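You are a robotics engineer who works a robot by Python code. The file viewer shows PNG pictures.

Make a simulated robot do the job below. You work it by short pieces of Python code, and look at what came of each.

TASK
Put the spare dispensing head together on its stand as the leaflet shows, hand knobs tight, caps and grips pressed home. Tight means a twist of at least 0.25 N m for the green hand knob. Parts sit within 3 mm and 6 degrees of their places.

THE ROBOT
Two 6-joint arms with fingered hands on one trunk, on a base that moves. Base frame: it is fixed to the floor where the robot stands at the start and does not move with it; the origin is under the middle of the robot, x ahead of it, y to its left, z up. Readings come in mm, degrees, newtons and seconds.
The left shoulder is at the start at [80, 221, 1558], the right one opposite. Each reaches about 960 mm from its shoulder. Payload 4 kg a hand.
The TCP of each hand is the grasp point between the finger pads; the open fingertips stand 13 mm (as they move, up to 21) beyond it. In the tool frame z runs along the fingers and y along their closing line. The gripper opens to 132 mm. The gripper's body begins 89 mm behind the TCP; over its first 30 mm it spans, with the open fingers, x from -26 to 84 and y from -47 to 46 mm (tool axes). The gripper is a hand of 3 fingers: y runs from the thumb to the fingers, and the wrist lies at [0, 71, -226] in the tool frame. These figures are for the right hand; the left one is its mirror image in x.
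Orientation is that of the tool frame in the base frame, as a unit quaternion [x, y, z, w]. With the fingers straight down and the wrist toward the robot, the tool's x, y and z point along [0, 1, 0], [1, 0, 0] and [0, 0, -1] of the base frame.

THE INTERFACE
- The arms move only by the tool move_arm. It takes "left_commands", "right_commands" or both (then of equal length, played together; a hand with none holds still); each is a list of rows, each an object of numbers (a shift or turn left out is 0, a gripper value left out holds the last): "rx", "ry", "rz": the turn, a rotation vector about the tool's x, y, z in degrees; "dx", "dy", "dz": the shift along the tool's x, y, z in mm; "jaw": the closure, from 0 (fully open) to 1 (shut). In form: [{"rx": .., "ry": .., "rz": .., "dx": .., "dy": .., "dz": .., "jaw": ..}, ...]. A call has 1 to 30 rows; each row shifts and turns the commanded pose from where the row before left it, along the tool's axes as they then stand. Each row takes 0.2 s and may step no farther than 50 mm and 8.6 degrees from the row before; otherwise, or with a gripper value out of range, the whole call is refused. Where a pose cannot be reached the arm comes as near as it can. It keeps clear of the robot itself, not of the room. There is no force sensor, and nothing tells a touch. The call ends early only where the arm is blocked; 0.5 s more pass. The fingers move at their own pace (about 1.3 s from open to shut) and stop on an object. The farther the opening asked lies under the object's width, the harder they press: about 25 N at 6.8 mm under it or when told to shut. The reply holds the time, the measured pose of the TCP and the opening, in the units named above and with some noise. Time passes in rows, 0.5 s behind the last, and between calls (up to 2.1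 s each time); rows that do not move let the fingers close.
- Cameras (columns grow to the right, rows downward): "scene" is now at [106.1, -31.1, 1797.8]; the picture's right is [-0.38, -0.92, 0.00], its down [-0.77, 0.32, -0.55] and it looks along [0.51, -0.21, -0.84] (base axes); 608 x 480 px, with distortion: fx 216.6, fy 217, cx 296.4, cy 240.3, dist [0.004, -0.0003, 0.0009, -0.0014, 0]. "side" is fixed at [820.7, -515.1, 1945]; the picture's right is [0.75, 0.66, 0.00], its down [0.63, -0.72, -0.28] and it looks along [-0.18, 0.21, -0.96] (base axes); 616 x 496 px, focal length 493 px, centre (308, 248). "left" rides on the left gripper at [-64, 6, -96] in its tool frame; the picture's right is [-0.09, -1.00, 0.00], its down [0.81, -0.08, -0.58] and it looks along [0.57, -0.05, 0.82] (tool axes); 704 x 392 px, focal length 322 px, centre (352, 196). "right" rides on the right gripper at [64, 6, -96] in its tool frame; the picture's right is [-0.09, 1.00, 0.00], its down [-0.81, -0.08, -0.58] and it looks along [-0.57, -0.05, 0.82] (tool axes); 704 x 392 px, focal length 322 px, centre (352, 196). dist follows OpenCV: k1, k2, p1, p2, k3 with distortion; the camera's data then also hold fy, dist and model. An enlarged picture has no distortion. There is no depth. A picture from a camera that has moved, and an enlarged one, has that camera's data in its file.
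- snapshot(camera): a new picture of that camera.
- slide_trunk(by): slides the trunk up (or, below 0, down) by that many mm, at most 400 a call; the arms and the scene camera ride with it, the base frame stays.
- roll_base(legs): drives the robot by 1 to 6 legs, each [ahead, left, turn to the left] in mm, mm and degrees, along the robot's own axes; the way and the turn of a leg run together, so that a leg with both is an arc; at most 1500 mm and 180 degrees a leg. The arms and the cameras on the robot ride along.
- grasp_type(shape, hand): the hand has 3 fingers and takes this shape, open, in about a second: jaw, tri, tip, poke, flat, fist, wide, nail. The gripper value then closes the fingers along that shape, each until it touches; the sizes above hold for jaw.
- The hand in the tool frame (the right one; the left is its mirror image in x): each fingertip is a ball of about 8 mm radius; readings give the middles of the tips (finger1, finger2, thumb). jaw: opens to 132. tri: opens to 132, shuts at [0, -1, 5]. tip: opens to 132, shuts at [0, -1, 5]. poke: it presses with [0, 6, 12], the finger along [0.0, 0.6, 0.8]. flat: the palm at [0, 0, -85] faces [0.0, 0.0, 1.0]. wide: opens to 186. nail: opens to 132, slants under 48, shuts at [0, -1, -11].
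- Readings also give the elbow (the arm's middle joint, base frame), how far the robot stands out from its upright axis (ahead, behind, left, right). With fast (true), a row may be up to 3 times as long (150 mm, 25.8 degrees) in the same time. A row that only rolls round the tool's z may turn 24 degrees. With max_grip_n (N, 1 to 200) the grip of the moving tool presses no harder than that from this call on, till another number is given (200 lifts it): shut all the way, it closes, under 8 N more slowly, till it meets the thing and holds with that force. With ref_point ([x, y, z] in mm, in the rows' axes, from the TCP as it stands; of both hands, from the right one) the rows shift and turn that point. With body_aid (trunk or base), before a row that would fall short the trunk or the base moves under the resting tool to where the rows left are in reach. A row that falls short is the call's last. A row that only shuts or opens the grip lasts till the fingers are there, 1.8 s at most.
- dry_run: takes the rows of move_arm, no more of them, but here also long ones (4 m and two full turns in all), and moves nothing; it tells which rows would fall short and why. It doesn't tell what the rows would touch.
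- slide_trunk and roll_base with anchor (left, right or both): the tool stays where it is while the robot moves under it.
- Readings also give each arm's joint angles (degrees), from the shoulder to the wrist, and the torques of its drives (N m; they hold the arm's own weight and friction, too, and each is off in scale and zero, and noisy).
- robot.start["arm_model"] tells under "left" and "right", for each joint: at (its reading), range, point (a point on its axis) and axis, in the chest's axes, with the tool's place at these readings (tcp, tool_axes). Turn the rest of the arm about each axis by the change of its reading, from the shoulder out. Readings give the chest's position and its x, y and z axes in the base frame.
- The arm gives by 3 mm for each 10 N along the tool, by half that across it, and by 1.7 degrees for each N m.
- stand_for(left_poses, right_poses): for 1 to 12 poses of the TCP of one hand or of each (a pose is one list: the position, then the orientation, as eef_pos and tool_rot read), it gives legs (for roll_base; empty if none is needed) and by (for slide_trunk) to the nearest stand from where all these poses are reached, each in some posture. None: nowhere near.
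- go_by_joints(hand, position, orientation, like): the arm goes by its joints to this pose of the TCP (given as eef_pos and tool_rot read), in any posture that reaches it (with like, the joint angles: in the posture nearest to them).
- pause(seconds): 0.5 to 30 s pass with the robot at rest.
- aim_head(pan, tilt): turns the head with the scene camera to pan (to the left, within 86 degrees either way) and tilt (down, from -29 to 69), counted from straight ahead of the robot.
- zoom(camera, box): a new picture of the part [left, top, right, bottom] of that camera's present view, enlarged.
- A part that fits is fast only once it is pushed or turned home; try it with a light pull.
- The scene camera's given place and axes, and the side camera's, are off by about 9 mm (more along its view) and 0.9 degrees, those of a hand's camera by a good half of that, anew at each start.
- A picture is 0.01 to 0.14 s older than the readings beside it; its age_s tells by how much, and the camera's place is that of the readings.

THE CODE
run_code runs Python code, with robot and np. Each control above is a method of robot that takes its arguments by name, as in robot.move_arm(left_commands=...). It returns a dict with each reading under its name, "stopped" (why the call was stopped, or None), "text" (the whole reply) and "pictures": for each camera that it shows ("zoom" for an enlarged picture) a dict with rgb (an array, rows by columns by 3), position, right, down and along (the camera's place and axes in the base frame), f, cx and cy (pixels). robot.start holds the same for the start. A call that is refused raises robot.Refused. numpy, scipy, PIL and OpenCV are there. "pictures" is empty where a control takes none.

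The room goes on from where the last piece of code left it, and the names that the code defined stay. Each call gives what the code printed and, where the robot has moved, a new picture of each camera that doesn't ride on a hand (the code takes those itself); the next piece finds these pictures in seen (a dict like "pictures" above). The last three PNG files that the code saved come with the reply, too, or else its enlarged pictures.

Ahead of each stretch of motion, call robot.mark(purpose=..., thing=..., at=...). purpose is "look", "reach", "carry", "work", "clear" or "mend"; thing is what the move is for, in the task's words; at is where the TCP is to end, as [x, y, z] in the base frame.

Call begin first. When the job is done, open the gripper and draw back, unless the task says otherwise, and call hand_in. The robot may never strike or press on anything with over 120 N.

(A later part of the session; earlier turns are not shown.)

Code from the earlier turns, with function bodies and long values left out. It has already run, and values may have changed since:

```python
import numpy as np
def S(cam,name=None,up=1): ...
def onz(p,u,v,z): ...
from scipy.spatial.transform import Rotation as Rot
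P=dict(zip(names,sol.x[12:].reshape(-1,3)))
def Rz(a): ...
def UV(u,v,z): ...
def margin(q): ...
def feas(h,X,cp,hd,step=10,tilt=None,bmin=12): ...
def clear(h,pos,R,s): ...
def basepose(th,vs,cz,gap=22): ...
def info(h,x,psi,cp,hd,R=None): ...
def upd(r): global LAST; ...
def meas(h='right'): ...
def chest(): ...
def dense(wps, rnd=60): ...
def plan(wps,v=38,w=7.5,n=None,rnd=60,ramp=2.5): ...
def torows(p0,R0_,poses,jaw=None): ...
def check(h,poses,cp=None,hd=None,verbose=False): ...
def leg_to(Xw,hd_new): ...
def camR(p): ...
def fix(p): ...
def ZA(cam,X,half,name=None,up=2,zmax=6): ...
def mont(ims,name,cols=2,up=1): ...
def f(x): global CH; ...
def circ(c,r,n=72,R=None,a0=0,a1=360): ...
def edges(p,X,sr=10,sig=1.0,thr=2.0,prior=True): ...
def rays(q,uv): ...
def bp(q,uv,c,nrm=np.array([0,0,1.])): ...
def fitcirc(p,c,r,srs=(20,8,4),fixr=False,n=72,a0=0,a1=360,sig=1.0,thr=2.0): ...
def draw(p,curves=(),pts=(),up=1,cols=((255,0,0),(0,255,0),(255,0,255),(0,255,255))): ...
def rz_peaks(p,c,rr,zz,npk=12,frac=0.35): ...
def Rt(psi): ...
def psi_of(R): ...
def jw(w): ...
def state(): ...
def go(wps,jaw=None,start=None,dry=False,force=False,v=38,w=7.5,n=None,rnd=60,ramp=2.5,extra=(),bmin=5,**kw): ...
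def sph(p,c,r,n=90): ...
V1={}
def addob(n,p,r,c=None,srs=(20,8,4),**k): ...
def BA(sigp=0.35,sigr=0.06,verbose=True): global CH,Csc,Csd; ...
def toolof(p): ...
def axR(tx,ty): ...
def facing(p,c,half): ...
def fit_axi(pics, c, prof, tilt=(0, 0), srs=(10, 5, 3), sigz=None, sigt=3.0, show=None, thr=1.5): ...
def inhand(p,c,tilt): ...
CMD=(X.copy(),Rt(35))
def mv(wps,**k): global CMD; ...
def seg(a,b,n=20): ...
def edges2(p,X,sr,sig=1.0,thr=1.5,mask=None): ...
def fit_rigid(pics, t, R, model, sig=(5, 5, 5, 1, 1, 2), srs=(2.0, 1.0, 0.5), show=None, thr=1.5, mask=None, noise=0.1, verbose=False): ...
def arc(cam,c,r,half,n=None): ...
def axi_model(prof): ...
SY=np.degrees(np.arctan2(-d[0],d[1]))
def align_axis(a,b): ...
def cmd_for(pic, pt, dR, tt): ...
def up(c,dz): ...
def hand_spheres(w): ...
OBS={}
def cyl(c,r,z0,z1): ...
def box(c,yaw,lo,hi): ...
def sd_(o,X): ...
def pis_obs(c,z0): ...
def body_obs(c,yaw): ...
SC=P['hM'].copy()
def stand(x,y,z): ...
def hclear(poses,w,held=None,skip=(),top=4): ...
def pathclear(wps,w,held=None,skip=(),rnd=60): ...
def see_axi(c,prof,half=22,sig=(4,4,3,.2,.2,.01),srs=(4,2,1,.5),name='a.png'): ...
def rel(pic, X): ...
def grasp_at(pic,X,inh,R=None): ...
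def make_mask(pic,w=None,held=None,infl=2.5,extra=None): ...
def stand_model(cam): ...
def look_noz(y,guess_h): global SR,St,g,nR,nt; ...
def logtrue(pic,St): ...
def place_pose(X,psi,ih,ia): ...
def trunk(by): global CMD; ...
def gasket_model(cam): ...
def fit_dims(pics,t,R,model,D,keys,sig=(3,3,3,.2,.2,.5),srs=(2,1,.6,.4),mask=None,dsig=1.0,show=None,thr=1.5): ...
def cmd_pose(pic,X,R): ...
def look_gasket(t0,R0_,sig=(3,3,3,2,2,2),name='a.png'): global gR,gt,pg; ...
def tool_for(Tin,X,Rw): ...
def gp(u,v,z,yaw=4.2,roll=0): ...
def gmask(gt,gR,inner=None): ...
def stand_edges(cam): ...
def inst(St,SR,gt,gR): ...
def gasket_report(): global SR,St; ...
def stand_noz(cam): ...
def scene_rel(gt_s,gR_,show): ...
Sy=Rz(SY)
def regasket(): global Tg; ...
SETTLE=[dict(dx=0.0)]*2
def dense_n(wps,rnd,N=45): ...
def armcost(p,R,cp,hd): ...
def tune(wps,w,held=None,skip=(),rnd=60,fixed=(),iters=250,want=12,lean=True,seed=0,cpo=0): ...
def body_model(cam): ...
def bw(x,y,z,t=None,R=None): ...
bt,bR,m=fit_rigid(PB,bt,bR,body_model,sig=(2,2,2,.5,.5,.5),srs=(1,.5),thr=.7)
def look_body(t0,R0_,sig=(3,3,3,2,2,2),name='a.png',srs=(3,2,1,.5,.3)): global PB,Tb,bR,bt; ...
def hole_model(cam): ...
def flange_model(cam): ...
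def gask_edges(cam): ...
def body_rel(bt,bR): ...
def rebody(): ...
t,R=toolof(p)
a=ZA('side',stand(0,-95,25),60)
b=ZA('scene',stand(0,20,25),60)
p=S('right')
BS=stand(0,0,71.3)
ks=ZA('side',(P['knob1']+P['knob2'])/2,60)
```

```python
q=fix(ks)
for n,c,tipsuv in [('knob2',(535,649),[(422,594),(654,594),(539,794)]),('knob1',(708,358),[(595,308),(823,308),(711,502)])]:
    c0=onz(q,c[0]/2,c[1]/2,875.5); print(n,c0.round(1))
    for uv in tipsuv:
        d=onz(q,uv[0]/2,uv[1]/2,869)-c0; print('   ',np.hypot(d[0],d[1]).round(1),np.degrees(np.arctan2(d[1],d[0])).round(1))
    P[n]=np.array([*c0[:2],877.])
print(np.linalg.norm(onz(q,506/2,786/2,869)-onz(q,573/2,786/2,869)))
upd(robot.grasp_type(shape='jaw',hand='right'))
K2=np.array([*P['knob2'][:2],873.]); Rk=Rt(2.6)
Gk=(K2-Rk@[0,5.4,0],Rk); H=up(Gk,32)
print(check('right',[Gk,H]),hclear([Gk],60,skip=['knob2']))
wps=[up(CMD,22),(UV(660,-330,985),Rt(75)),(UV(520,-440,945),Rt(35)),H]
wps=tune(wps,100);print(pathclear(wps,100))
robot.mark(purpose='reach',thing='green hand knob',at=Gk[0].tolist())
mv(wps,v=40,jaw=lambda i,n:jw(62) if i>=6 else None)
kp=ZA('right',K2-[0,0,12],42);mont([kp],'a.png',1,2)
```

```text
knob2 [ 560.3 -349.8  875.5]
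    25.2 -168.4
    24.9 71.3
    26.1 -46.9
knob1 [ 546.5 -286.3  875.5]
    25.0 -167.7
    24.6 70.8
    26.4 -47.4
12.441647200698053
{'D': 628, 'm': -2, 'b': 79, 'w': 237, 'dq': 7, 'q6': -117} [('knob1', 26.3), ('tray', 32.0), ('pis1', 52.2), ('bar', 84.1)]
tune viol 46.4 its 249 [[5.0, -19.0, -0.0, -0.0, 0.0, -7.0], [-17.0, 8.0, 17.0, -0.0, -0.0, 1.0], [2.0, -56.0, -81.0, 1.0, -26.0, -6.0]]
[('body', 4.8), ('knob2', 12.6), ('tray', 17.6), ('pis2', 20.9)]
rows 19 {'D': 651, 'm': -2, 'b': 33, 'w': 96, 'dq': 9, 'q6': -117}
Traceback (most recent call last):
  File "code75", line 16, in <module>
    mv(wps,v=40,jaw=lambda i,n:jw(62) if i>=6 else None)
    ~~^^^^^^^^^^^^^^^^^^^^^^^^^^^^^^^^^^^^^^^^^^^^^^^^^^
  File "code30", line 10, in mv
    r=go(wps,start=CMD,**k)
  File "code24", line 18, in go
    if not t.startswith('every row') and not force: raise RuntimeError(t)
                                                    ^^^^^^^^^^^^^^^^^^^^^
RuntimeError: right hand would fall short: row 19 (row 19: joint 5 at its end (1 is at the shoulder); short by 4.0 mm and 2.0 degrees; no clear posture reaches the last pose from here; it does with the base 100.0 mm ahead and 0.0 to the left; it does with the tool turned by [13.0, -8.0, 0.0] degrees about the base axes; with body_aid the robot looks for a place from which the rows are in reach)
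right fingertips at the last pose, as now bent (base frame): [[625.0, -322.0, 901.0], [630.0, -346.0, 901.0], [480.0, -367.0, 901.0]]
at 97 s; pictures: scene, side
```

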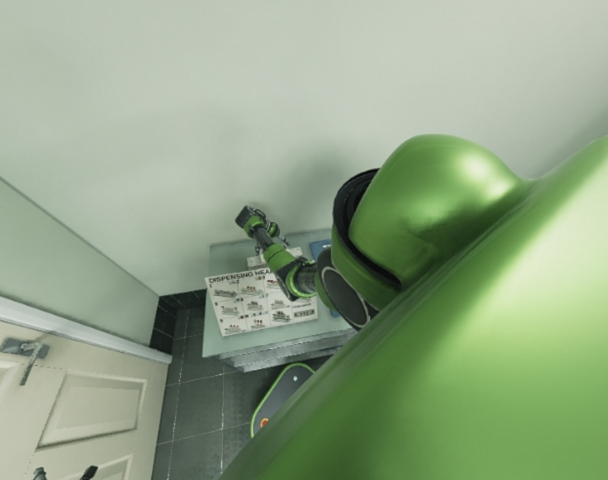

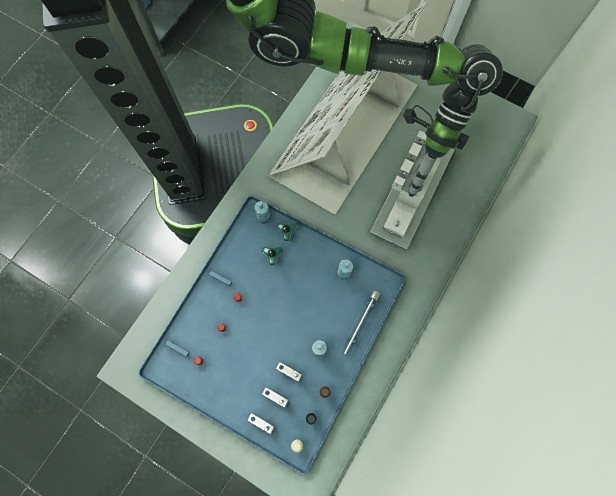

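```python
def knob_obs(c,yaw,z1):
    return [cyl(c,13,z1-16,z1),cyl(c,9,z1-50,z1)]+[box([c[0],c[1],z1],yaw+a,(0,-7,-16),(25.5,7,-2)) for a in(0,120,240)]
for n in('knob1','knob2'): OBS[n]=knob_obs(P[n],192.5,878)
Rk=Rt(122.6); Gk=(K2-Rk@[0,5.4,0],Rk); H=up(Gk,32)
print(check('right',[Gk,H]),hclear([Gk,up(Gk,8),up(Gk,16)],56,skip=['knob2']))
wps=[up(CMD,24),(UV(660,-330,985),Rt(100)),(UV(510,-440,955),Rt(120)),H]
wps=tune(wps,100);print(pathclear(wps,100))
mv(wps,v=40,jaw=lambda i,n:jw(57) if i>=5 else None)
kp=ZA('right',K2-[0,0,12],42);mont([kp],'a.png',1,2)
```

```text
{'D': 562, 'm': 31, 'b': 58, 'w': 318, 'dq': 7, 'q6': -50} [('knob1', 4.5), ('tray', 32.0), ('pis1', 33.8), ('cap1', 80.4)]
tune viol 0.0 its 10 [[6.0, 3.0, 0.0, 1.0, 1.0, 2.0], [-13.0, 0.0, 9.0, 0.0, 0.0, -2.0], [0.0, 0.0, 0.0, 0.0, 0.0, 0.0]]
[('body', 4.8), ('knob1', 15.0), ('pis1', 28.1), ('knob2', 32.8)]
rows 14 {'D': 649, 'm': 13, 'b': 50, 'w': 104, 'dq': 10, 'q6': -102}
t 100.3 tcp [ 565.3 -353.3  904.9] uv [ 495.5 -445.9  904.9] psi 122.22 zaxis [ 7.0e-04 -1.9e-03 -1.0e+00] w 57.4 tips [[12.3, 35.8, 5.4], [-12.0, 36.1, 4.8], [0.5, -37.8, 4.4]] 
 q [70.3, -13.1, 0.0, 96.7, -24.1, -49.8, -140.7] tq [-0.34, 5.66, -0.11, 9.75, -0.34, 0.48, 0.02] chest z 1581.0
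 off [ 1.3  0.5 -0.1] [-0.11 -0.04 -0.38]
at 100 s; pictures: scene, side, a.png
```

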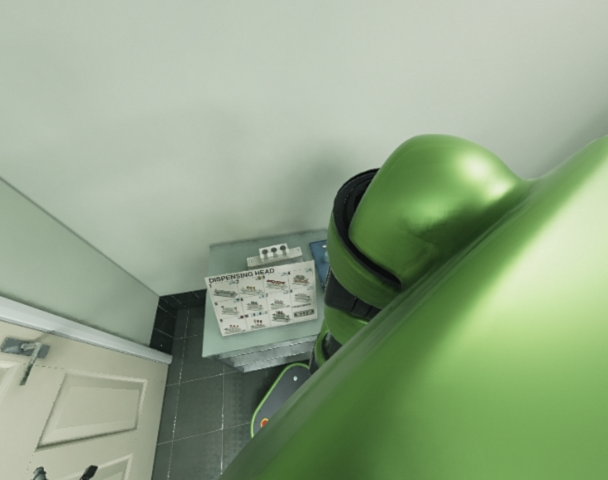

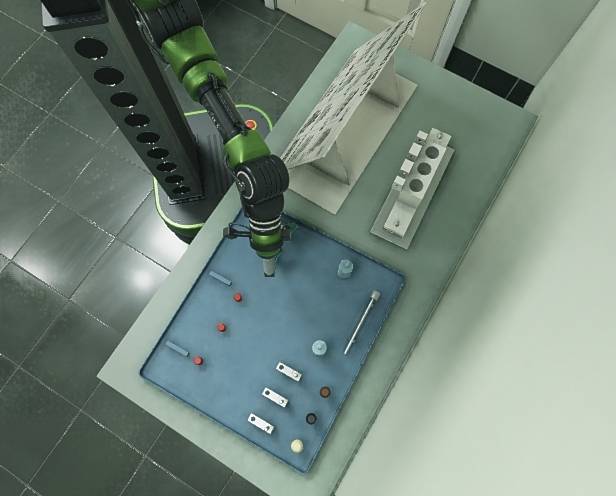

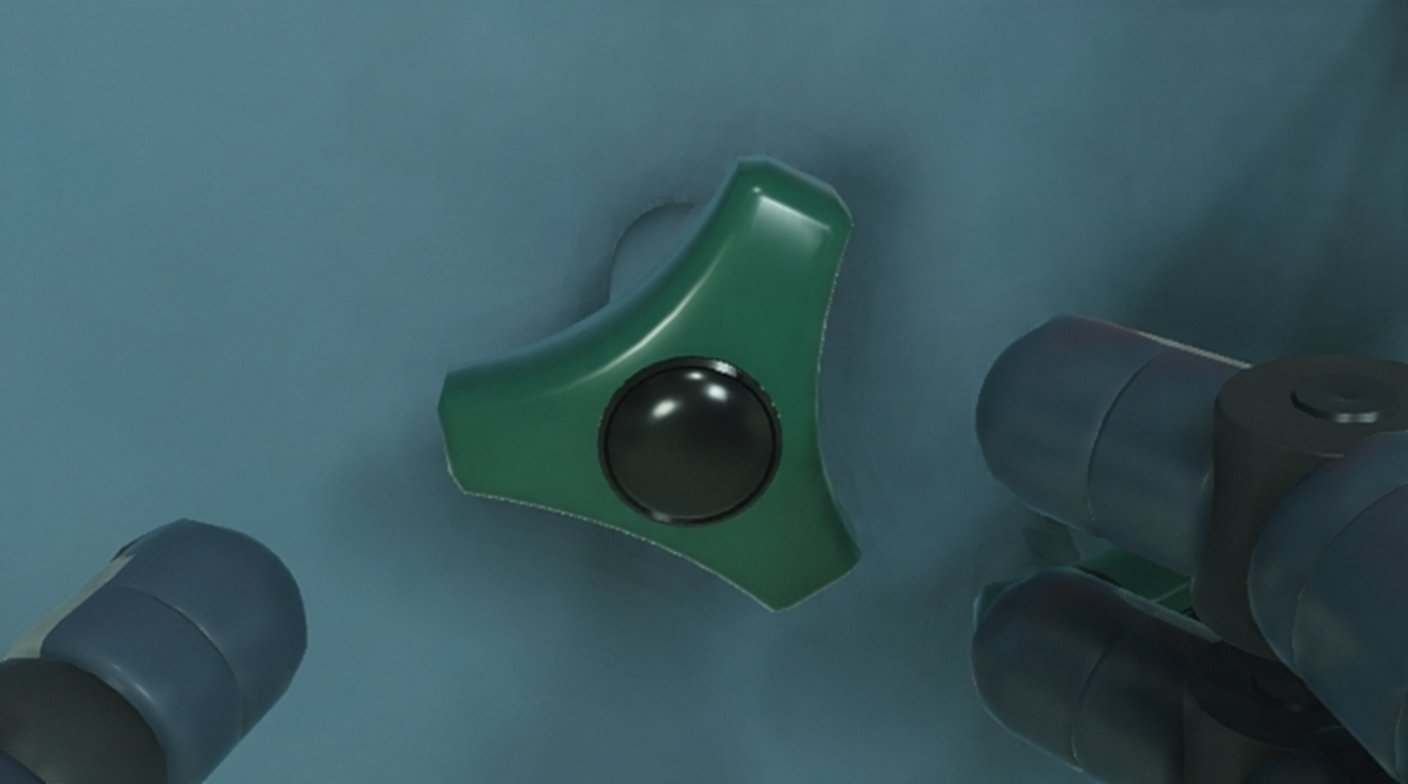

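```python
KP=dict(Rt=25.3,tw=6.2,Rv=12.5,zt=-1.5,zb=-11.,rr=9.0,rs=8.5,H=48.)
def sil(cam,r0,z0,r1,z1,n=12):
    d=np.hypot(cam[0],cam[1]); a=np.arctan2(cam[1],cam[0]); out=[]
    for s in(1,-1):
        k=(r1-r0)/(z1-z0); rc=r0+k*(cam[2]-z0); b=a+s*np.arccos(np.clip(rc/d,-1,1)); e=np.array([np.cos(b),np.sin(b),0])
        out.append(seg(e*r0+[0,0,z0],e*r1+[0,0,z1],n))
    return out
def knob_outline(cam):
    k=KP;C=[]
    for a in(0,120,240):
        M=Rz(a); A=np.array([k['Rt'],k['tw'],0]); B=Rz(120)@np.array([k['Rt'],-k['tw'],0]); V=Rz(60)@np.array([k['Rv'],0,0]); Q=2*V-(A+B)/2
        for t0,t1 in((.06,.5),(.5,.94)):
            t=np.linspace(t0,t1,12)[:,None]; X=((1-t)**2*A+2*t*(1-t)*Q+t*t*B)@M.T
            tg=X[-1]-X[0]; n=np.array([tg[1],-tg[0],0]); n/=np.linalg.norm(n); f_=(cam-X.mean(0))@n
            X[:,2]=k['zb'] if f_>0 else k['zt']; C.append(X)
        X=seg((k['Rt'],-k['tw']+2,0),(k['Rt'],k['tw']-2,0),7)@M.T; X[:,2]=k['zb'] if (cam-X.mean(0))@M[:,0]>0 else k['zt']; C.append(X)
    return C
def knob_model(cam): return knob_outline(cam)+[circ((0,0,0),KP['rr'],48),arc(cam,(0,0,-KP['H']),KP['rs'],80,30)]+sil(cam,KP['rs'],-KP['H']+1,KP['rs'],-18)
def knob_mask(t,R,inner=None):
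    def m(q,X):
        o=R.T@(q['position']-t); Y=(X-t)@R; ok=np.ones(len(X),bool)
        for zz in(-1,-6,-12):
            s=(zz-o[2])/(Y[:,2]-o[2]); I=o+s[:,None]*(Y-o); ins=np.zeros(len(X),bool)
            for a in(0,120,240):
                J=I@Rz(a); ins|=(J[:,0]>0)&(J[:,0]<26.5)&(np.abs(J[:,1])<7.2+.012*(26-J[:,0])**2)
            ok&=~(ins&(Y[:,2]<-14))
        return ok&(inner(q,X) if inner else True)
    return m
k0=np.array([*P['knob2'][:2],875.5]); sh=[]
for pic in(kp,V1['knob2']):
    kt,kR,m=fit_rigid([pic],k0,Rz(192.5),knob_model,sig=(3,3,.5,.1,.1,2),srs=(4,2.5,1.5),mask=knob_mask(k0,Rz(192.5)))
    D_=dict(KP)
    kt,kR,m=fit_dims([pic],kt,kR,knob_model,KP,list(KP),sig=(1,1,.1,.05,.05,1),srs=(1.5,1,.6,.4),mask=knob_mask(kt,kR),show=sh,dsig=1.5);print(kt,Rot.from_matrix(kR).as_euler('ZXY',degrees=True),m)
mont(sh,'a.png',2,1.2)
```

```text
{'Rt': 24.62, 'tw': 4.71, 'Rv': 12.69, 'zt': -2.46, 'zb': -12.59, 'rr': 9.21, 'rs': 8.58, 'H': 48.28}
[ 561.14339369 -351.46374861  874.44456044] [-167.26590286    0.49689207   -0.64130906] (138, 0.058, 0.93)
{'Rt': 23.41, 'tw': 2.9, 'Rv': 12.91, 'zt': -2.18, 'zb': -12.59, 'rr': 9.38, 'rs': 8.68, 'H': 47.01}
[ 560.02447865 -351.82823352  872.8076443 ] [-167.86734439    0.59892121   -0.7247973 ] (97, 0.022, 0.99)
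at 100 s; pictures: a.png
```

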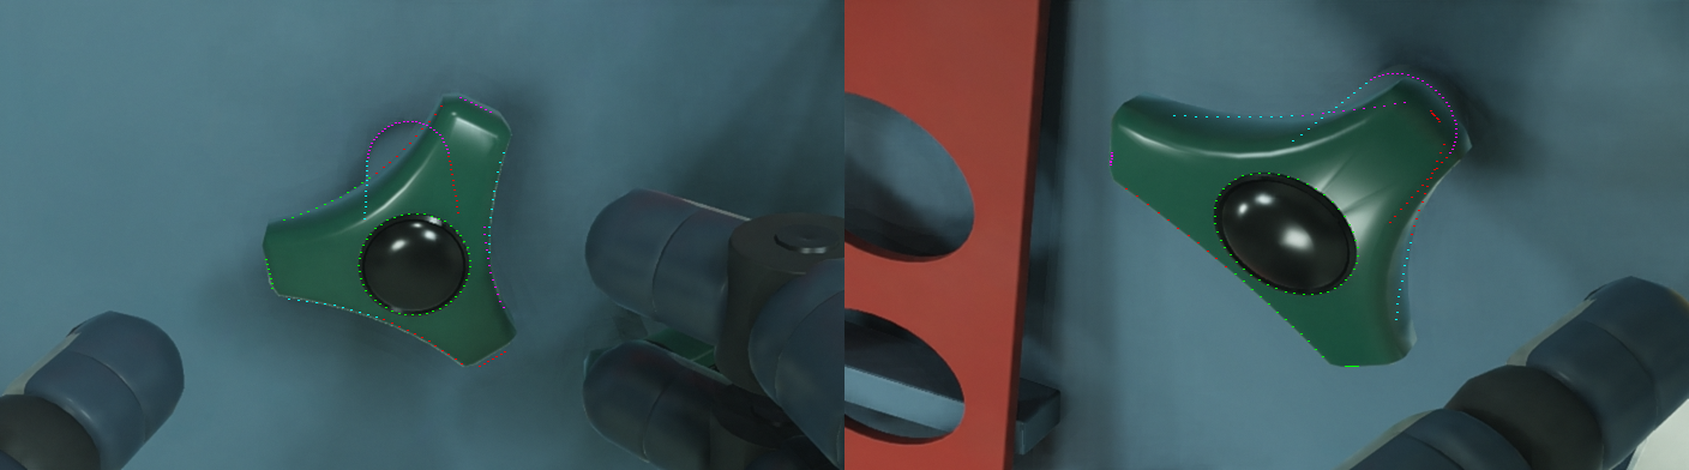

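```python
KP.update(Rt=24.6,tw=4.9,Rv=12.7,zt=-2.45,zb=-12.5,rr=9.25,rs=8.6,H=48.)
kt,kR,m=fit_rigid([kp],k0,Rz(192.5),knob_model,sig=(3,3,1,.05,.05,2),srs=(3,1.5,.8,.5),mask=knob_mask(k0,Rz(192.5)));print(kt,m,rel(kp,kt))
G=(0.6*rel(kp,kt)+0.4*k0-Rk@[0.7,5.3,-3.0],Rk)
mv([G],v=11,extra=[dict(jaw=1.0)],max_grip_n=40)
def look_knob(Tin,name='a.png',sig=(3,3,3,4,4,6),srs=(3,2,1,.5)):
    global kp,kt,kR,Tk
    p=S('right');p['cam']='right';t,R=toolof(p); t0=t+R@Tin[0];R0_=R@Tin[1]; kp=ZA('right',t0-[0,0,14],40); sh=[]
    kt,kR,m=fit_rigid([kp],t0,R0_,knob_model,sig=sig,srs=srs[:2],mask=knob_mask(t0,R0_,make_mask(kp,infl=1)))
    kt,kR,m=fit_rigid([kp],kt,kR,knob_model,sig=sig,srs=srs[2:],mask=knob_mask(kt,kR,make_mask(kp,infl=1)),show=sh)
    Tk=(R.T@(kt-t),R.T@kR); print('knob',kt.round(2),'yaw',Rot.from_matrix(kR).as_euler('ZXY',degrees=True).round(1),'axis',kR[:,2].round(3),m,'in tool',Tk[0].round(2),'twist',np.degrees(np.arctan2(Tk[1][1,0],Tk[1][0,0])).round(1))
    if name: mont(sh,name,1,1.6)
    return sh[0]
TK0=(np.array([0.7,5.3,-3.0]),Rk.T@Rz(192.5+120))
look_knob(TK0);
```

```text
[ 561.39227695 -351.31032103  873.75650189] (107, 0.052, 0.9) [ 560.0502637  -351.06934354  874.5790518 ]
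rows 7 {'D': 564, 'm': 32, 'b': 58, 'w': 318, 'dq': 2, 'q6': -50}
t 103.3 tcp [ 565.  -353.1  871.6] uv [ 495.3 -445.7  871.6] psi 122.22 zaxis [ 7.0e-04 -1.9e-03 -1.0e+00] w 37.5 tips [[11.4, 27.0, 5.1], [-12.1, 27.4, 4.9], [-0.5, -26.1, 2.4]] 
 q [70.4, -11.8, 0.0, 89.8, -26.3, -44.8, -137.5] tq [0.15, 7.53, -0.11, 10.03, -0.32, 0.45, 0.02] chest z 1580.9
 off [ 0.7  0.9 -0.3] [-0.11 -0.04 -0.38]
knob [ 562.07 -353.28  875.02] yaw [-47.2  -1.3  -1.1] axis [0.004 0.03  1.   ] (129, 0.108, 0.84) in tool [ 0.8   4.86 -4.08] twist -90.6
at 103 s; pictures: scene, side, a.png
```

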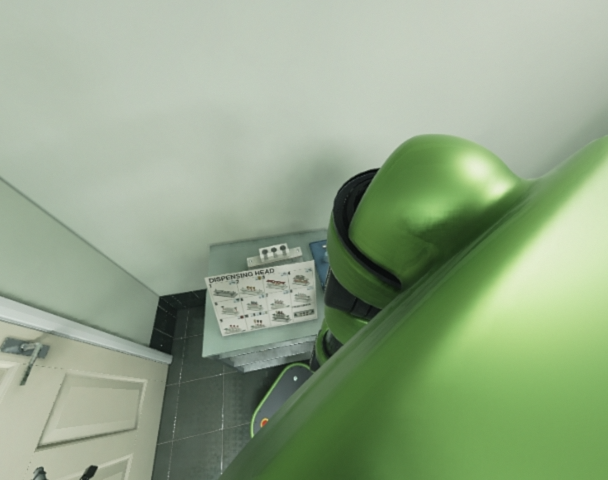

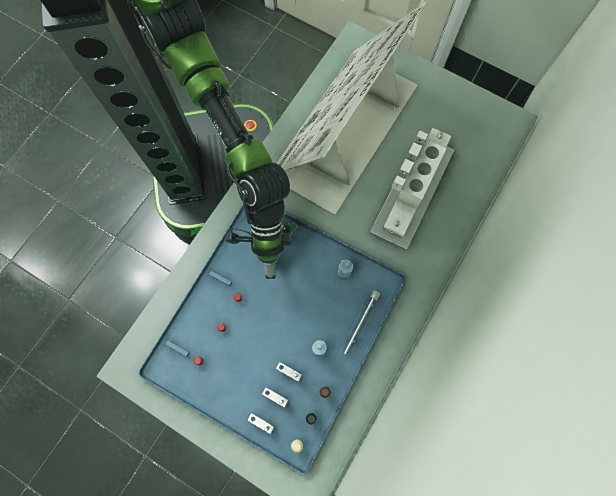

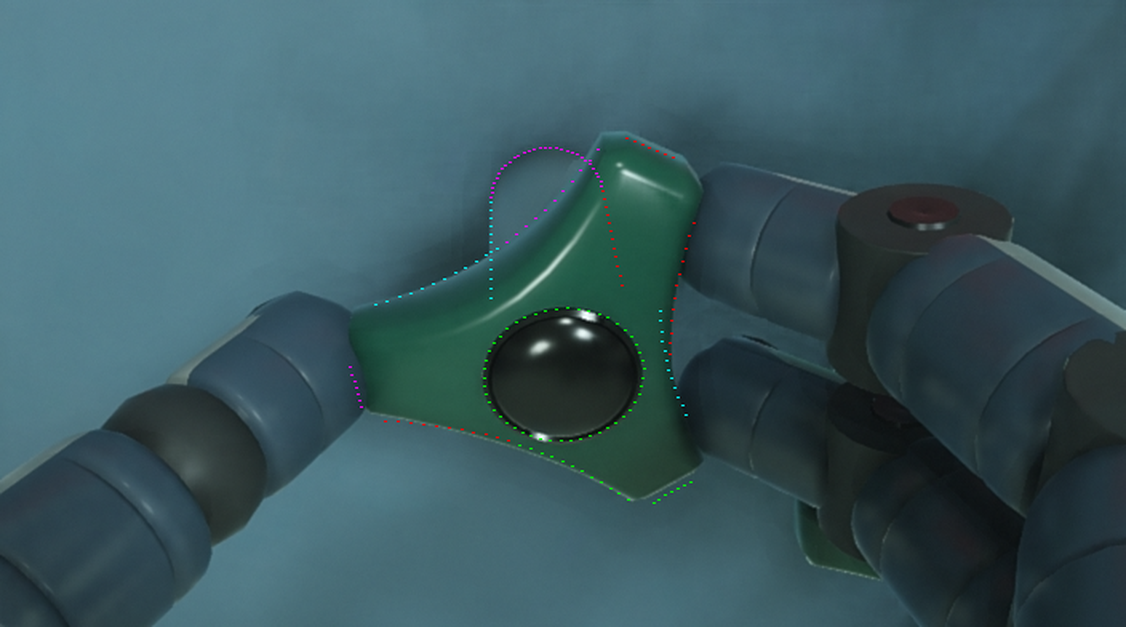

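```python
del OBS['knob2']
def knob_pose(y,zring,psi,Tin=None):
    Tin=TK0 if Tin is None else Tin
    R=Rt(psi); R=align_axis(R@Tin[1][:,2],np.array([0,0,1.]))@R; return (stand(0,y,zring)-R@Tin[0],R)
cp,hd=chest()
for y,dz in((-122,0),(122,-60)):
    print('stud',y)
    for psi in range(180,-181,-20):
        row=[]
        for zr,w in((61.5,38),(61.5,54),(75,38),(88,54)):
            G_=knob_pose(y,zr,psi); c=check('right',[G_],cp+[0,0,dz],hd); row.append(f"{hclear([G_],w,top=1)[0][1]:5.1f} D{c['D']} m{c['m']:3d} b{c['b']:3d}")
        print('  ',psi,' | '.join(row))
```

```text
stud -122
   180  22.1 D602 m -7 b 32 |  26.7 D602 m -7 b 32 |  27.7 D592 m -7 b 41 |  28.2 D584 m -7 b 50
   160  13.9 D606 m 23 b 33 |  12.9 D606 m 23 b 33 |  16.2 D596 m 22 b 42 |  15.8 D587 m 22 b 50
   140   4.9 D615 m 48 b 35 |   2.9 D615 m 48 b 35 |   8.5 D606 m 47 b 43 |   7.3 D597 m 45 b 51
   120   6.1 D630 m 43 b 39 |   1.4 D630 m 43 b 39 |  10.9 D621 m 41 b 47 |  11.5 D612 m 39 b 54
   100   4.9 D646 m 31 b 46 |   1.8 D646 m 31 b 46 |   8.7 D638 m 29 b 52 |   7.4 D629 m 27 b 58
   80   6.3 D664 m 21 b 56 |   1.4 D664 m 21 b 56 |  11.2 D655 m 19 b 59 |  15.7 D647 m 17 b 62
   60   7.8 D680 m 12 b 61 |   3.6 D680 m 12 b 61 |  12.3 D671 m 10 b 64 |  16.5 D663 m  7 b 66
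   40  13.6 D692 m  6 b 71 |  10.7 D692 m  6 b 71 |  17.2 D684 m  3 b 72 |  20.7 D676 m  1 b 74
   20  22.1 D700 m  3 b 80 |  23.8 D700 m  3 b 80 |  25.9 D692 m -1 b 80 |  28.3 D684 m -3 b 81
   0  22.1 D702 m  2 b 84 |  27.2 D702 m  2 b 84 |  33.3 D694 m -2 b 83 |  37.9 D687 m -5 b 83
   -20  19.6 D699 m  3 b 79 |  19.4 D699 m  3 b 79 |  23.4 D691 m  0 b 79 |  26.1 D683 m -3 b 80
   -40   2.4 D690 m  6 b 70 |   1.9 D690 m  6 b 70 |   9.7 D682 m  3 b 71 |  13.6 D675 m  1 b 73
   -60  -7.2 D678 m 12 b 61 |  -9.0 D678 m 12 b 61 |   1.1 D669 m 10 b 63 |   5.5 D661 m  8 b 66
   -80   2.8 D661 m 21 b 56 |  -0.8 D661 m 21 b 56 |   8.8 D653 m 19 b 59 |   8.3 D645 m 17 b 62
   -100   3.4 D644 m 32 b 47 |   0.1 D644 m 32 b 47 |  10.5 D635 m 30 b 53 |   8.9 D627 m 28 b 59
   -120   8.3 D627 m 44 b 40 |   5.5 D627 m 44 b 40 |  15.1 D618 m 42 b 47 |  13.7 D610 m 40 b 54
   -140  20.0 D614 m 46 b 35 |  18.9 D614 m 46 b 35 |  23.6 D604 m 45 b 43 |  23.6 D596 m 44 b 51
   -160  22.1 D605 m 21 b 33 |  27.2 D605 m 21 b 33 |  33.3 D595 m 20 b 42 |  36.9 D587 m 19 b 50
   -180  22.1 D602 m -7 b 32 |  26.7 D602 m -7 b 32 |  27.7 D592 m -7 b 41 |  28.2 D584 m -7 b 50
stud 122
   180  22.1 D603 m 28 b 17 |  27.2 D603 m 28 b 17 |  33.3 D595 m 27 b 25 |  35.5 D587 m 27 b 33
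   160  22.1 D615 m 45 b 19 |  27.2 D615 m 45 b 19 |  31.6 D607 m 43 b 27 |  32.6 D600 m 41 b 35
   140  15.5 D632 m 34 b 22 |  14.1 D632 m 34 b 22 |  20.5 D624 m 32 b 30 |  19.8 D617 m 30 b 37
   120   6.2 D651 m 23 b 28 |   3.0 D651 m 23 b 28 |  13.3 D643 m 21 b 35 |  11.7 D637 m 19 b 41
   100   2.8 D669 m 13 b 37 |  -0.8 D669 m 13 b 37 |   9.9 D662 m 11 b 40 |   8.3 D655 m  9 b 43
   80  -1.1 D685 m  5 b 43 |  -1.7 D685 m  5 b 43 |   4.2 D678 m  2 b 45 |   7.9 D672 m  0 b 48
   60  -4.0 D697 m  0 b 52 |  -6.0 D697 m  0 b 52 |   3.3 D690 m -3 b 53 |   7.3 D684 m -6 b 55
   40   7.4 D704 m -3 b 61 |   7.1 D704 m -3 b 61 |  13.9 D697 m -6 b 61 |  17.4 D691 m -9 b 62
   20  22.1 D704 m -3 b 63 |  26.4 D704 m -3 b 63 |  28.8 D698 m -6 b 63 |  30.9 D691 m -9 b 64
   0  22.1 D699 m -1 b 56 |  27.2 D699 m -1 b 56 |  30.4 D692 m -4 b 57 |  32.2 D686 m -7 b 58
   -20  17.6 D688 m  3 b 44 |  16.4 D688 m  3 b 44 |  20.6 D681 m  1 b 46 |  23.5 D674 m -2 b 48
   -40   9.7 D672 m 10 b 31 |   6.1 D672 m 10 b 31 |  13.8 D665 m  8 b 34 |  17.6 D659 m  6 b 37
   -60   6.1 D654 m 20 b 22 |   1.4 D654 m 20 b 22 |  10.9 D647 m 18 b 26 |  15.2 D640 m 16 b 29
   -80   6.7 D635 m 31 b 22 |   1.8 D635 m 31 b 22 |  10.7 D628 m 29 b 25 |  10.0 D621 m 27 b 28
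   -100   5.6 D618 m 42 b 17 |   1.4 D618 m 42 b 17 |   9.4 D610 m 40 b 24 |   8.1 D603 m 39 b 31
   -120   5.3 D604 m 34 b 15 |   2.8 D604 m 34 b 15 |   9.2 D596 m 33 b 23 |   7.9 D589 m 32 b 30
   -140   9.1 D597 m  9 b 15 |   7.7 D597 m  9 b 15 |  12.0 D589 m  8 b 23 |  11.3 D581 m  8 b 31
   -160  20.3 D596 m  3 b 16 |  19.7 D596 m  3 b 16 |  22.1 D588 m  2 b 24 |  22.0 D580 m  2 b 32
   -180  22.1 D603 m 28 b 17 |  27.2 D603 m 28 b 17 |  33.3 D595 m 27 b 25 |  35.5 D587 m 27 b 33
at 103 s; pictures: none, as the robot has not moved
```

```python
heldk=np.array([[0.8,5,6,26],[0.8,5,25,9],[0.8,5,37,9]])
H=knob_pose(-122,85,160,Tk)
wps=[up(CMD,105),(UV(670,-300,995),Rt(150)),up(H,22),H]
wps=tune(wps,38,held=heldk[1:],skip=['tray']);print(pathclear(wps,38,held=heldk[1:],skip=['tray']))
robot.mark(purpose='carry',thing='green hand knob',at=knob_pose(-122,72,160,Tk)[0].tolist())
mv(wps,v=32,ramp=3.5)
look_knob(Tk);
mont([S('right'),ZA('side',stand(0,-122,40),50)],'b.png')
```

```text
tune viol 0.0 its 0 [[0.0, 0.0, 0.0, 0.0, 0.0, 0.0], [0.0, 0.0, 0.0, 0.0, 0.0, 0.0], [0.0, 0.0, 0.0, 0.0, 0.0, 0.0]]
[('knob1', 4.4), ('stand', 4.8), ('body', 17.4), ('pis1', 36.9)]
rows 16 {'D': 590, 'm': 20, 'b': 48, 'w': 105, 'dq': 6, 'q6': -64}
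t 107.0 tcp [ 731.2 -118.7  955.7] uv [ 699.6 -243.6  955.7] psi 160.05 zaxis [-0.0113  0.0166 -0.9998] w 37.8 tips [[11.7, 26.9, 4.8], [-12.1, 27.4, 4.9], [-0.5, -26.1, 2.4]] 
 q [38.6, 7.8, 0.0, 83.4, -16.8, -55.3, -151.4] tq [-0.34, 15.73, -0.1, 10.43, -0.31, 0.56, 0.04] chest z 1580.7
 off [-2.   0.2 -1. ] [-0.36 -0.04  0.04]
knob [ 730.43 -117.2   955.17] yaw [-11.   -2.7  -0.6] axis [-0.001  0.048  0.999] (119, 0.094, 0.74) in tool [-2.52  4.97  0.35] twist -89.2
at 107 s; pictures: scene, side, a.png, b.png
```

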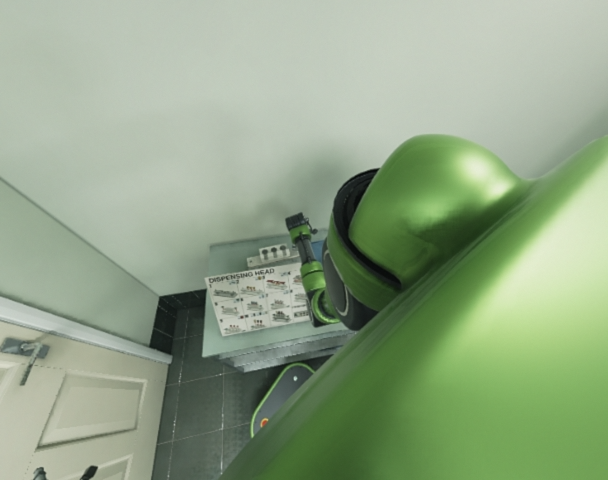

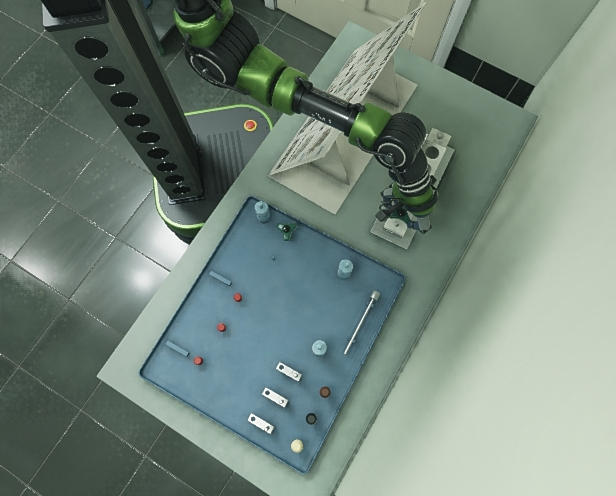

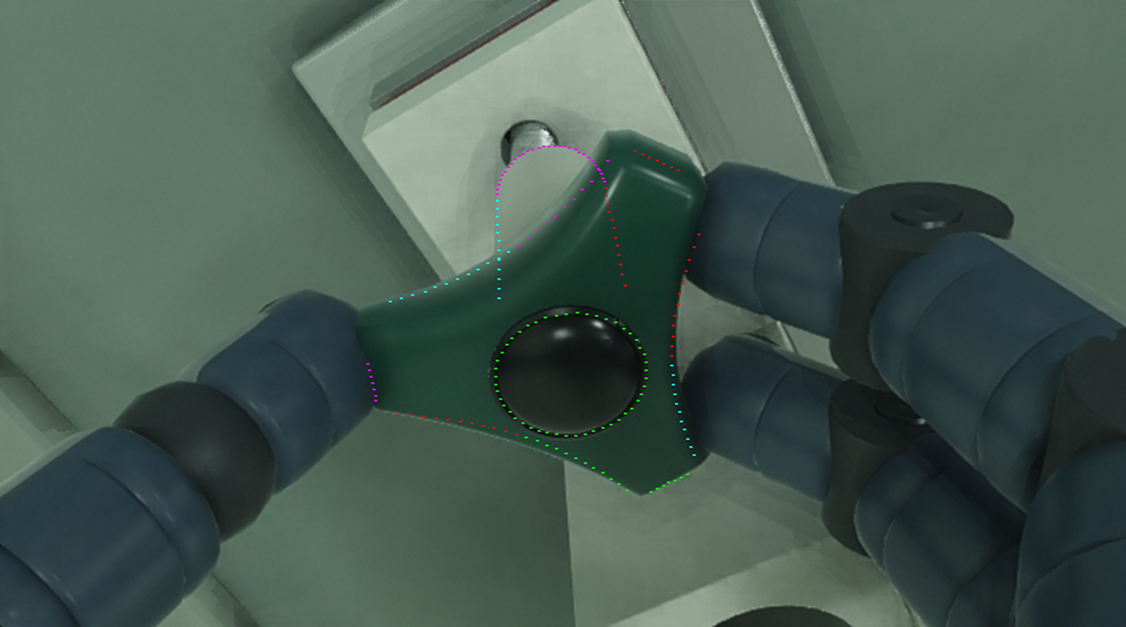

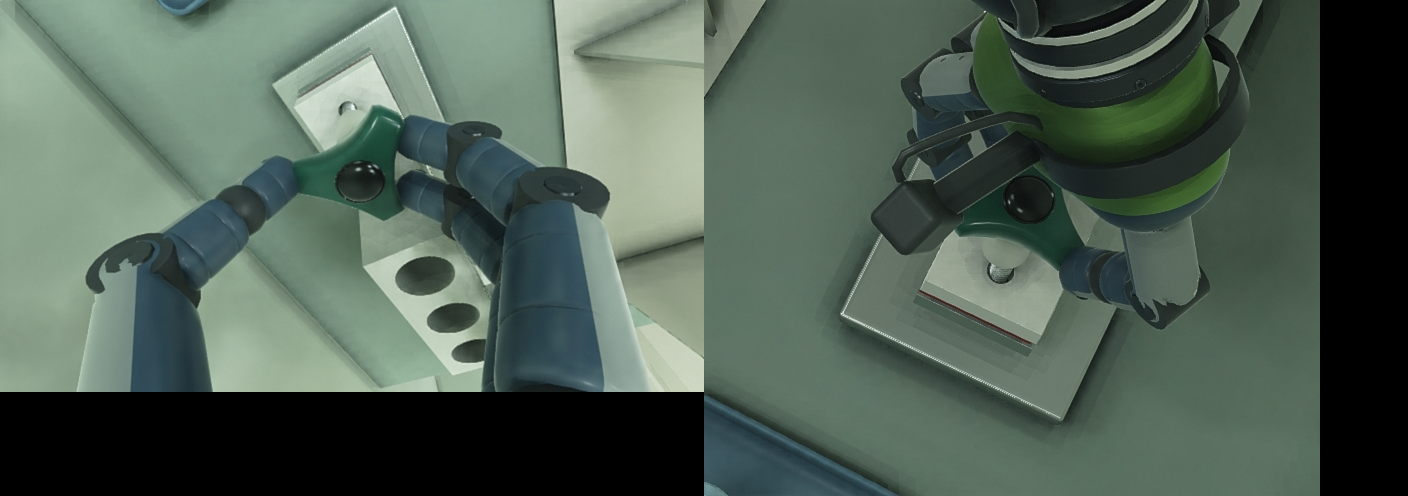

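```python
def flange_end(s):
    def m(cam): return [arc(cam,(0,s*122,-58),4.97,60,20),seg((-22,s*137.9,-58),(22,s*137.9,-58),24),seg((24,s*75,-58),(24,s*136,-58),30),seg((-24,s*75,-58),(-24,s*136,-58),30)]+[circ((0,y,0),15.53,48) for y in(44,0,-44)]+[seg((24,-66,0),(24,66,0),40),seg((-22,s*67.9,0),(22,s*67.9,0),16)]
    return m
def shank_model(cam): return [arc(cam,(0,0,0),KP['rs'],80,40)]+sil(cam,KP['rs'],1,KP['rs'],16,10)
def knob_rel(s,Tk):
    global bt,bR,sb,pk
    pk=[ZA('right',stand(0,s*122,16),30),ZA('right',stand(0,s*22,71),45)]; sh=[]
    t,R=toolof(pk[0]); kt=t+R@Tk[0]; kR=R@Tk[1]
    mk=make_mask(pk[0],held=np.array([[*(Tk[0]+[0,0,7]),26],[*(Tk[0]+[0,0,30]),9],[*(Tk[0]+[0,0,41]),8]]),infl=1)
    bt,bR,m=fit_rigid(pk,BS,Sy,flange_end(s),sig=(3,3,3,.2,.2,.3),srs=(3,2,1,.5),mask=mk,show=sh,thr=.7)
    b0=kt-kR[:,2]*KP['H']
    sb,_,m2=fit_rigid(pk[:1],b0,kR,shank_model,sig=(2,2,.01,.02,.02,.01),srs=(2.5,1.5,.7,.4),mask=knob_mask(kt,kR),show=sh,thr=.5)
    print('hand: body',bt.round(2),m,m2,'shank bottom over flange hole',(bR.T@(sb-bt)-[0,s*122,-58]).round(2),'in tool',(R.T@(sb-t)).round(2),'pred',(R.T@(b0-t)).round(2))
    a=ZA('side',stand(0,s*122,30),40); d=BS-bt
    s2,_,m3=fit_rigid([a],sb+d,kR,shank_model,sig=(2,2,.01,.02,.02,.01),srs=(2,1.2,.8),mask=knob_mask(kt+d,kR),show=sh,thr=.5,noise=.2)
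    print('side',m3,(Sy.T@(s2-SC)-[0,s*122,13.3]).round(2))
    mont([sh[0],sh[1],sh[2],sh[3][100:400,100:520]],'a.png',2,1)
Tk=(np.array([0.8,4.86,-4.08]),CMD[1].T@Rz(-10.0))
knob_rel(-1,Tk)
```

```text
hand: body [703.25  -3.42 948.26] (202, 0.032, 0.98) (38, 0.029, 0.92) shank bottom over flange hole [-2.54  1.36 21.54] in tool [ 1.82  3.99 43.9 ] pred [ 1.78  4.1  43.9 ]
side (41, 0.046, 0.93) [-2.22  1.7  21.3 ]
at 107 s; pictures: a.png
```

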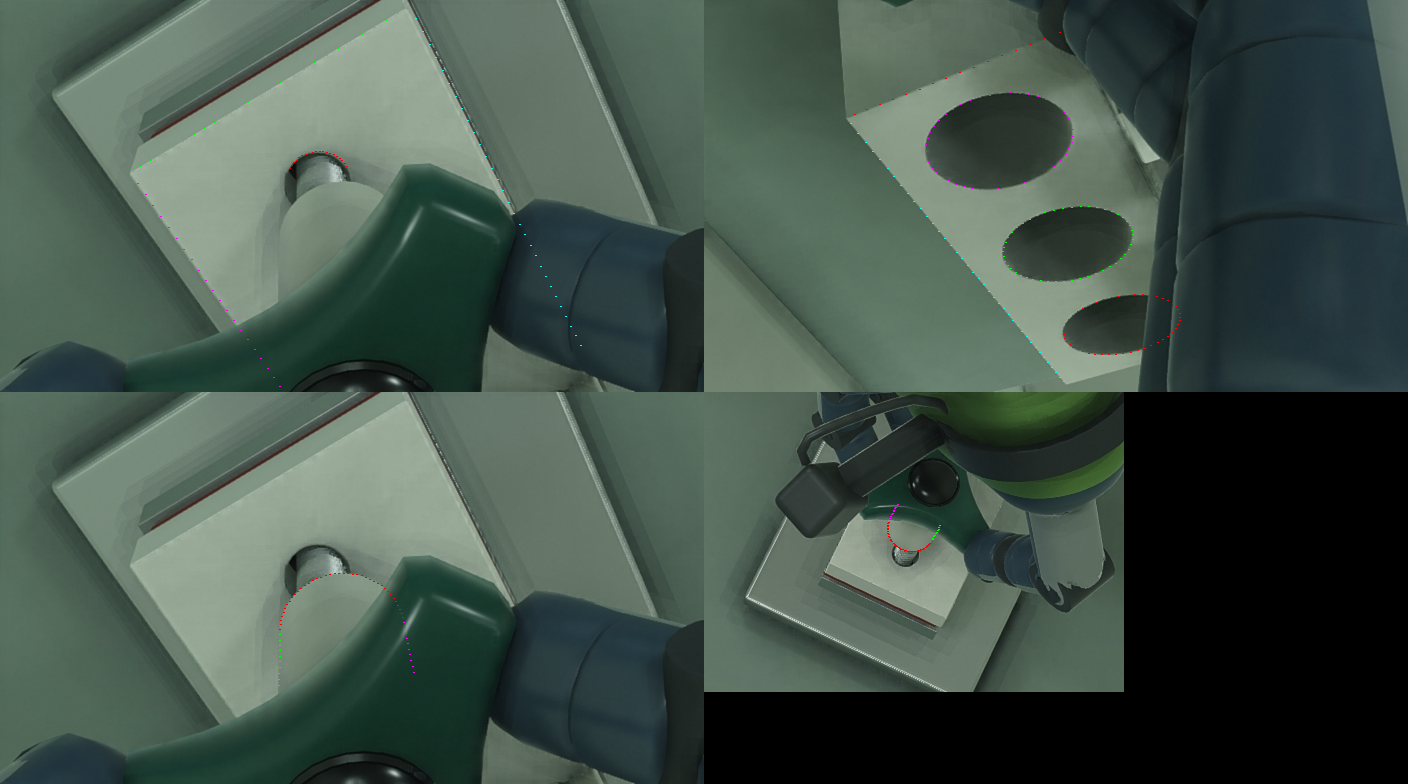

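```python
mv([(CMD[0]+Sy@[1.0,-0.9,-2.0],CMD[1])],n=2,ramp=1,extra=SETTLE)
knob_rel(-1,Tk)
```

```text
rows 4 {'D': 591, 'm': 21, 'b': 47, 'w': 104, 'dq': 0, 'q6': -55}
t 107.9 tcp [ 734.5 -120.1  952.5] uv [ 702.6 -245.6  952.5] psi 160.05 zaxis [-0.0098  0.0179 -0.9998] w 38.1 tips [[11.7, 26.9, 4.8], [-12.1, 27.4, 4.9], [-0.5, -26.1, 2.4]] 
 q [38.7, 8.1, 0.0, 82.7, -16.8, -54.8, -151.3] tq [0.59, 15.99, -0.13, 10.37, -0.25, 0.55, -0.01] chest z 1580.6
 off [ 0.1 -0.5 -2.2] [-0.28 -0.13  0.04]
hand: body [700.96  -3.2  948.18] (193, 0.025, 0.99) (36, 0.026, 1.0) shank bottom over flange hole [-0.81  0.75 19.15] in tool [ 1.56  3.98 43.91] pred [ 1.78  4.1  43.9 ]
side (38, 0.048, 0.95) [-0.44  1.16 18.66]
at 108 s; pictures: scene, side, a.png
```

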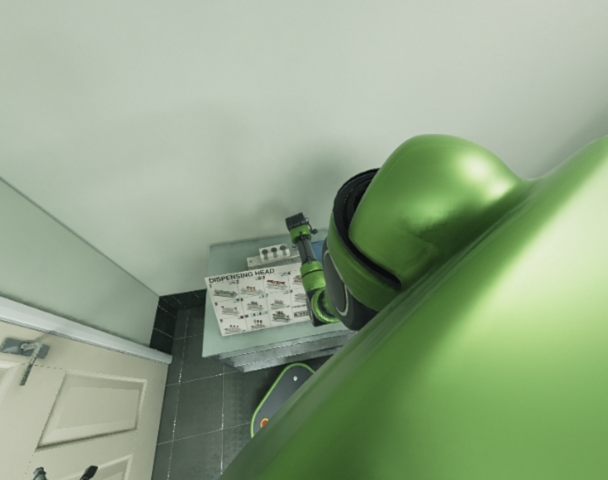

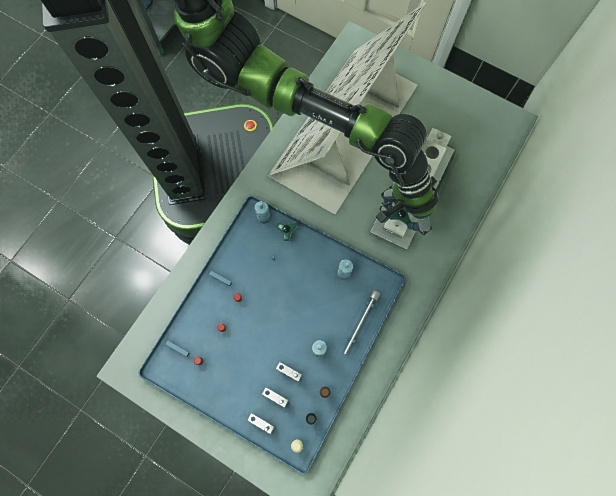

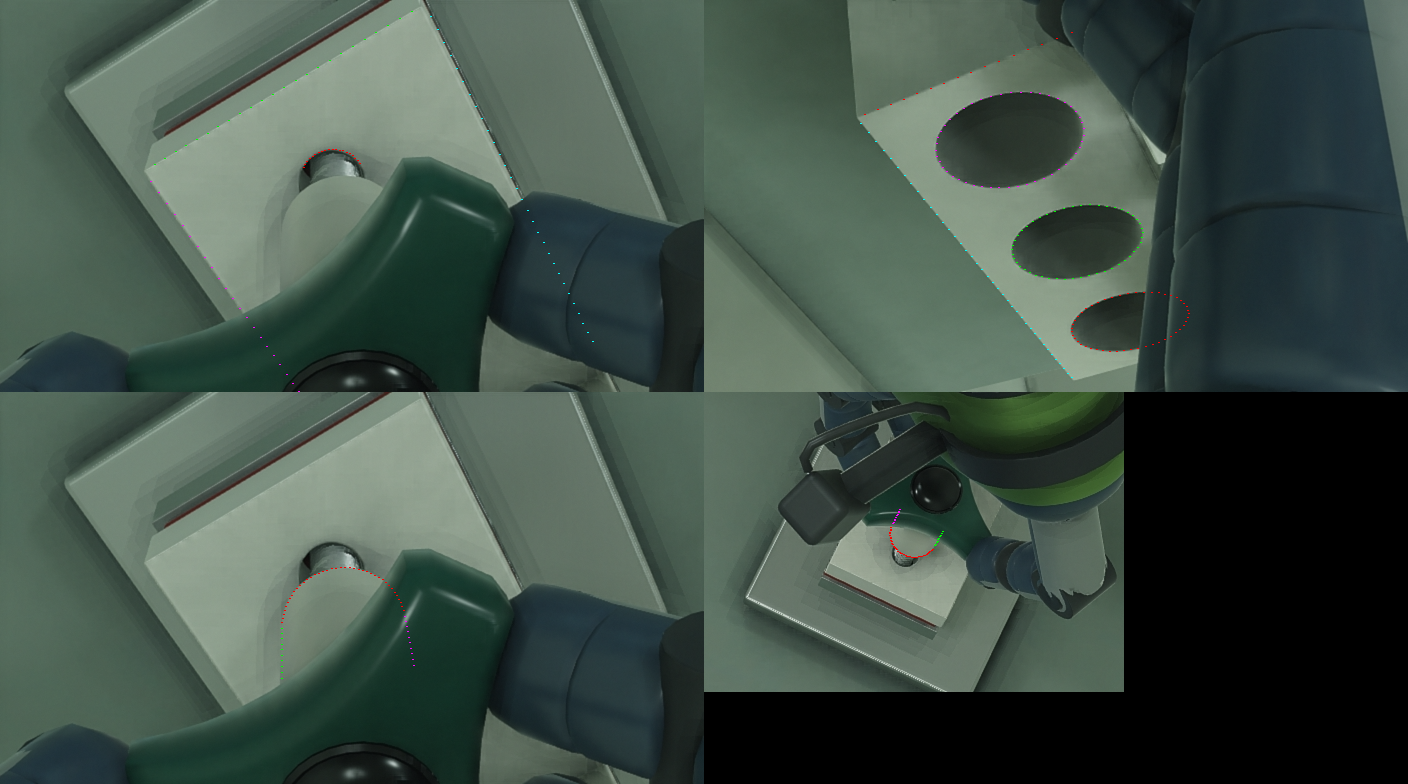

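```python
A=(CMD[0]+Sy@[0.4,-0.8,-1.0],CMD[1])
mv([A,up(A,-7)],v=2.5,rnd=1,ramp=1)
knob_rel(-1,Tk)
```

```text
rows 4 {'D': 596, 'm': 21, 'b': 42, 'w': 104, 'dq': 1, 'q6': -54}
t 109.0 tcp [ 734.  -118.6  948.5] uv [ 702.3 -244.   948.5] psi 160.05 zaxis [-0.0098  0.0179 -0.9998] w 38.1 tips [[11.7, 26.9, 4.8], [-12.1, 27.4, 4.9], [-0.5, -26.1, 2.4]] 
 q [38.7, 8.2, 0.0, 81.4, -17.0, -53.7, -150.9] tq [0.08, 15.84, -0.12, 10.41, -0.32, 0.56, 0.03] chest z 1580.6
 off [-1.   1.6  1.8] [-0.28 -0.13  0.04]
hand: body [701.82  -3.62 947.42] (185, 0.027, 1.0) (36, 0.021, 0.97) shank bottom over flange hole [-0.71  0.76 12.79] in tool [ 1.58  3.98 43.91] pred [ 1.78  4.1  43.9 ]
side (36, 0.071, 0.97) [-0.4   1.18 12.49]
at 109 s; pictures: scene, side, a.png
```

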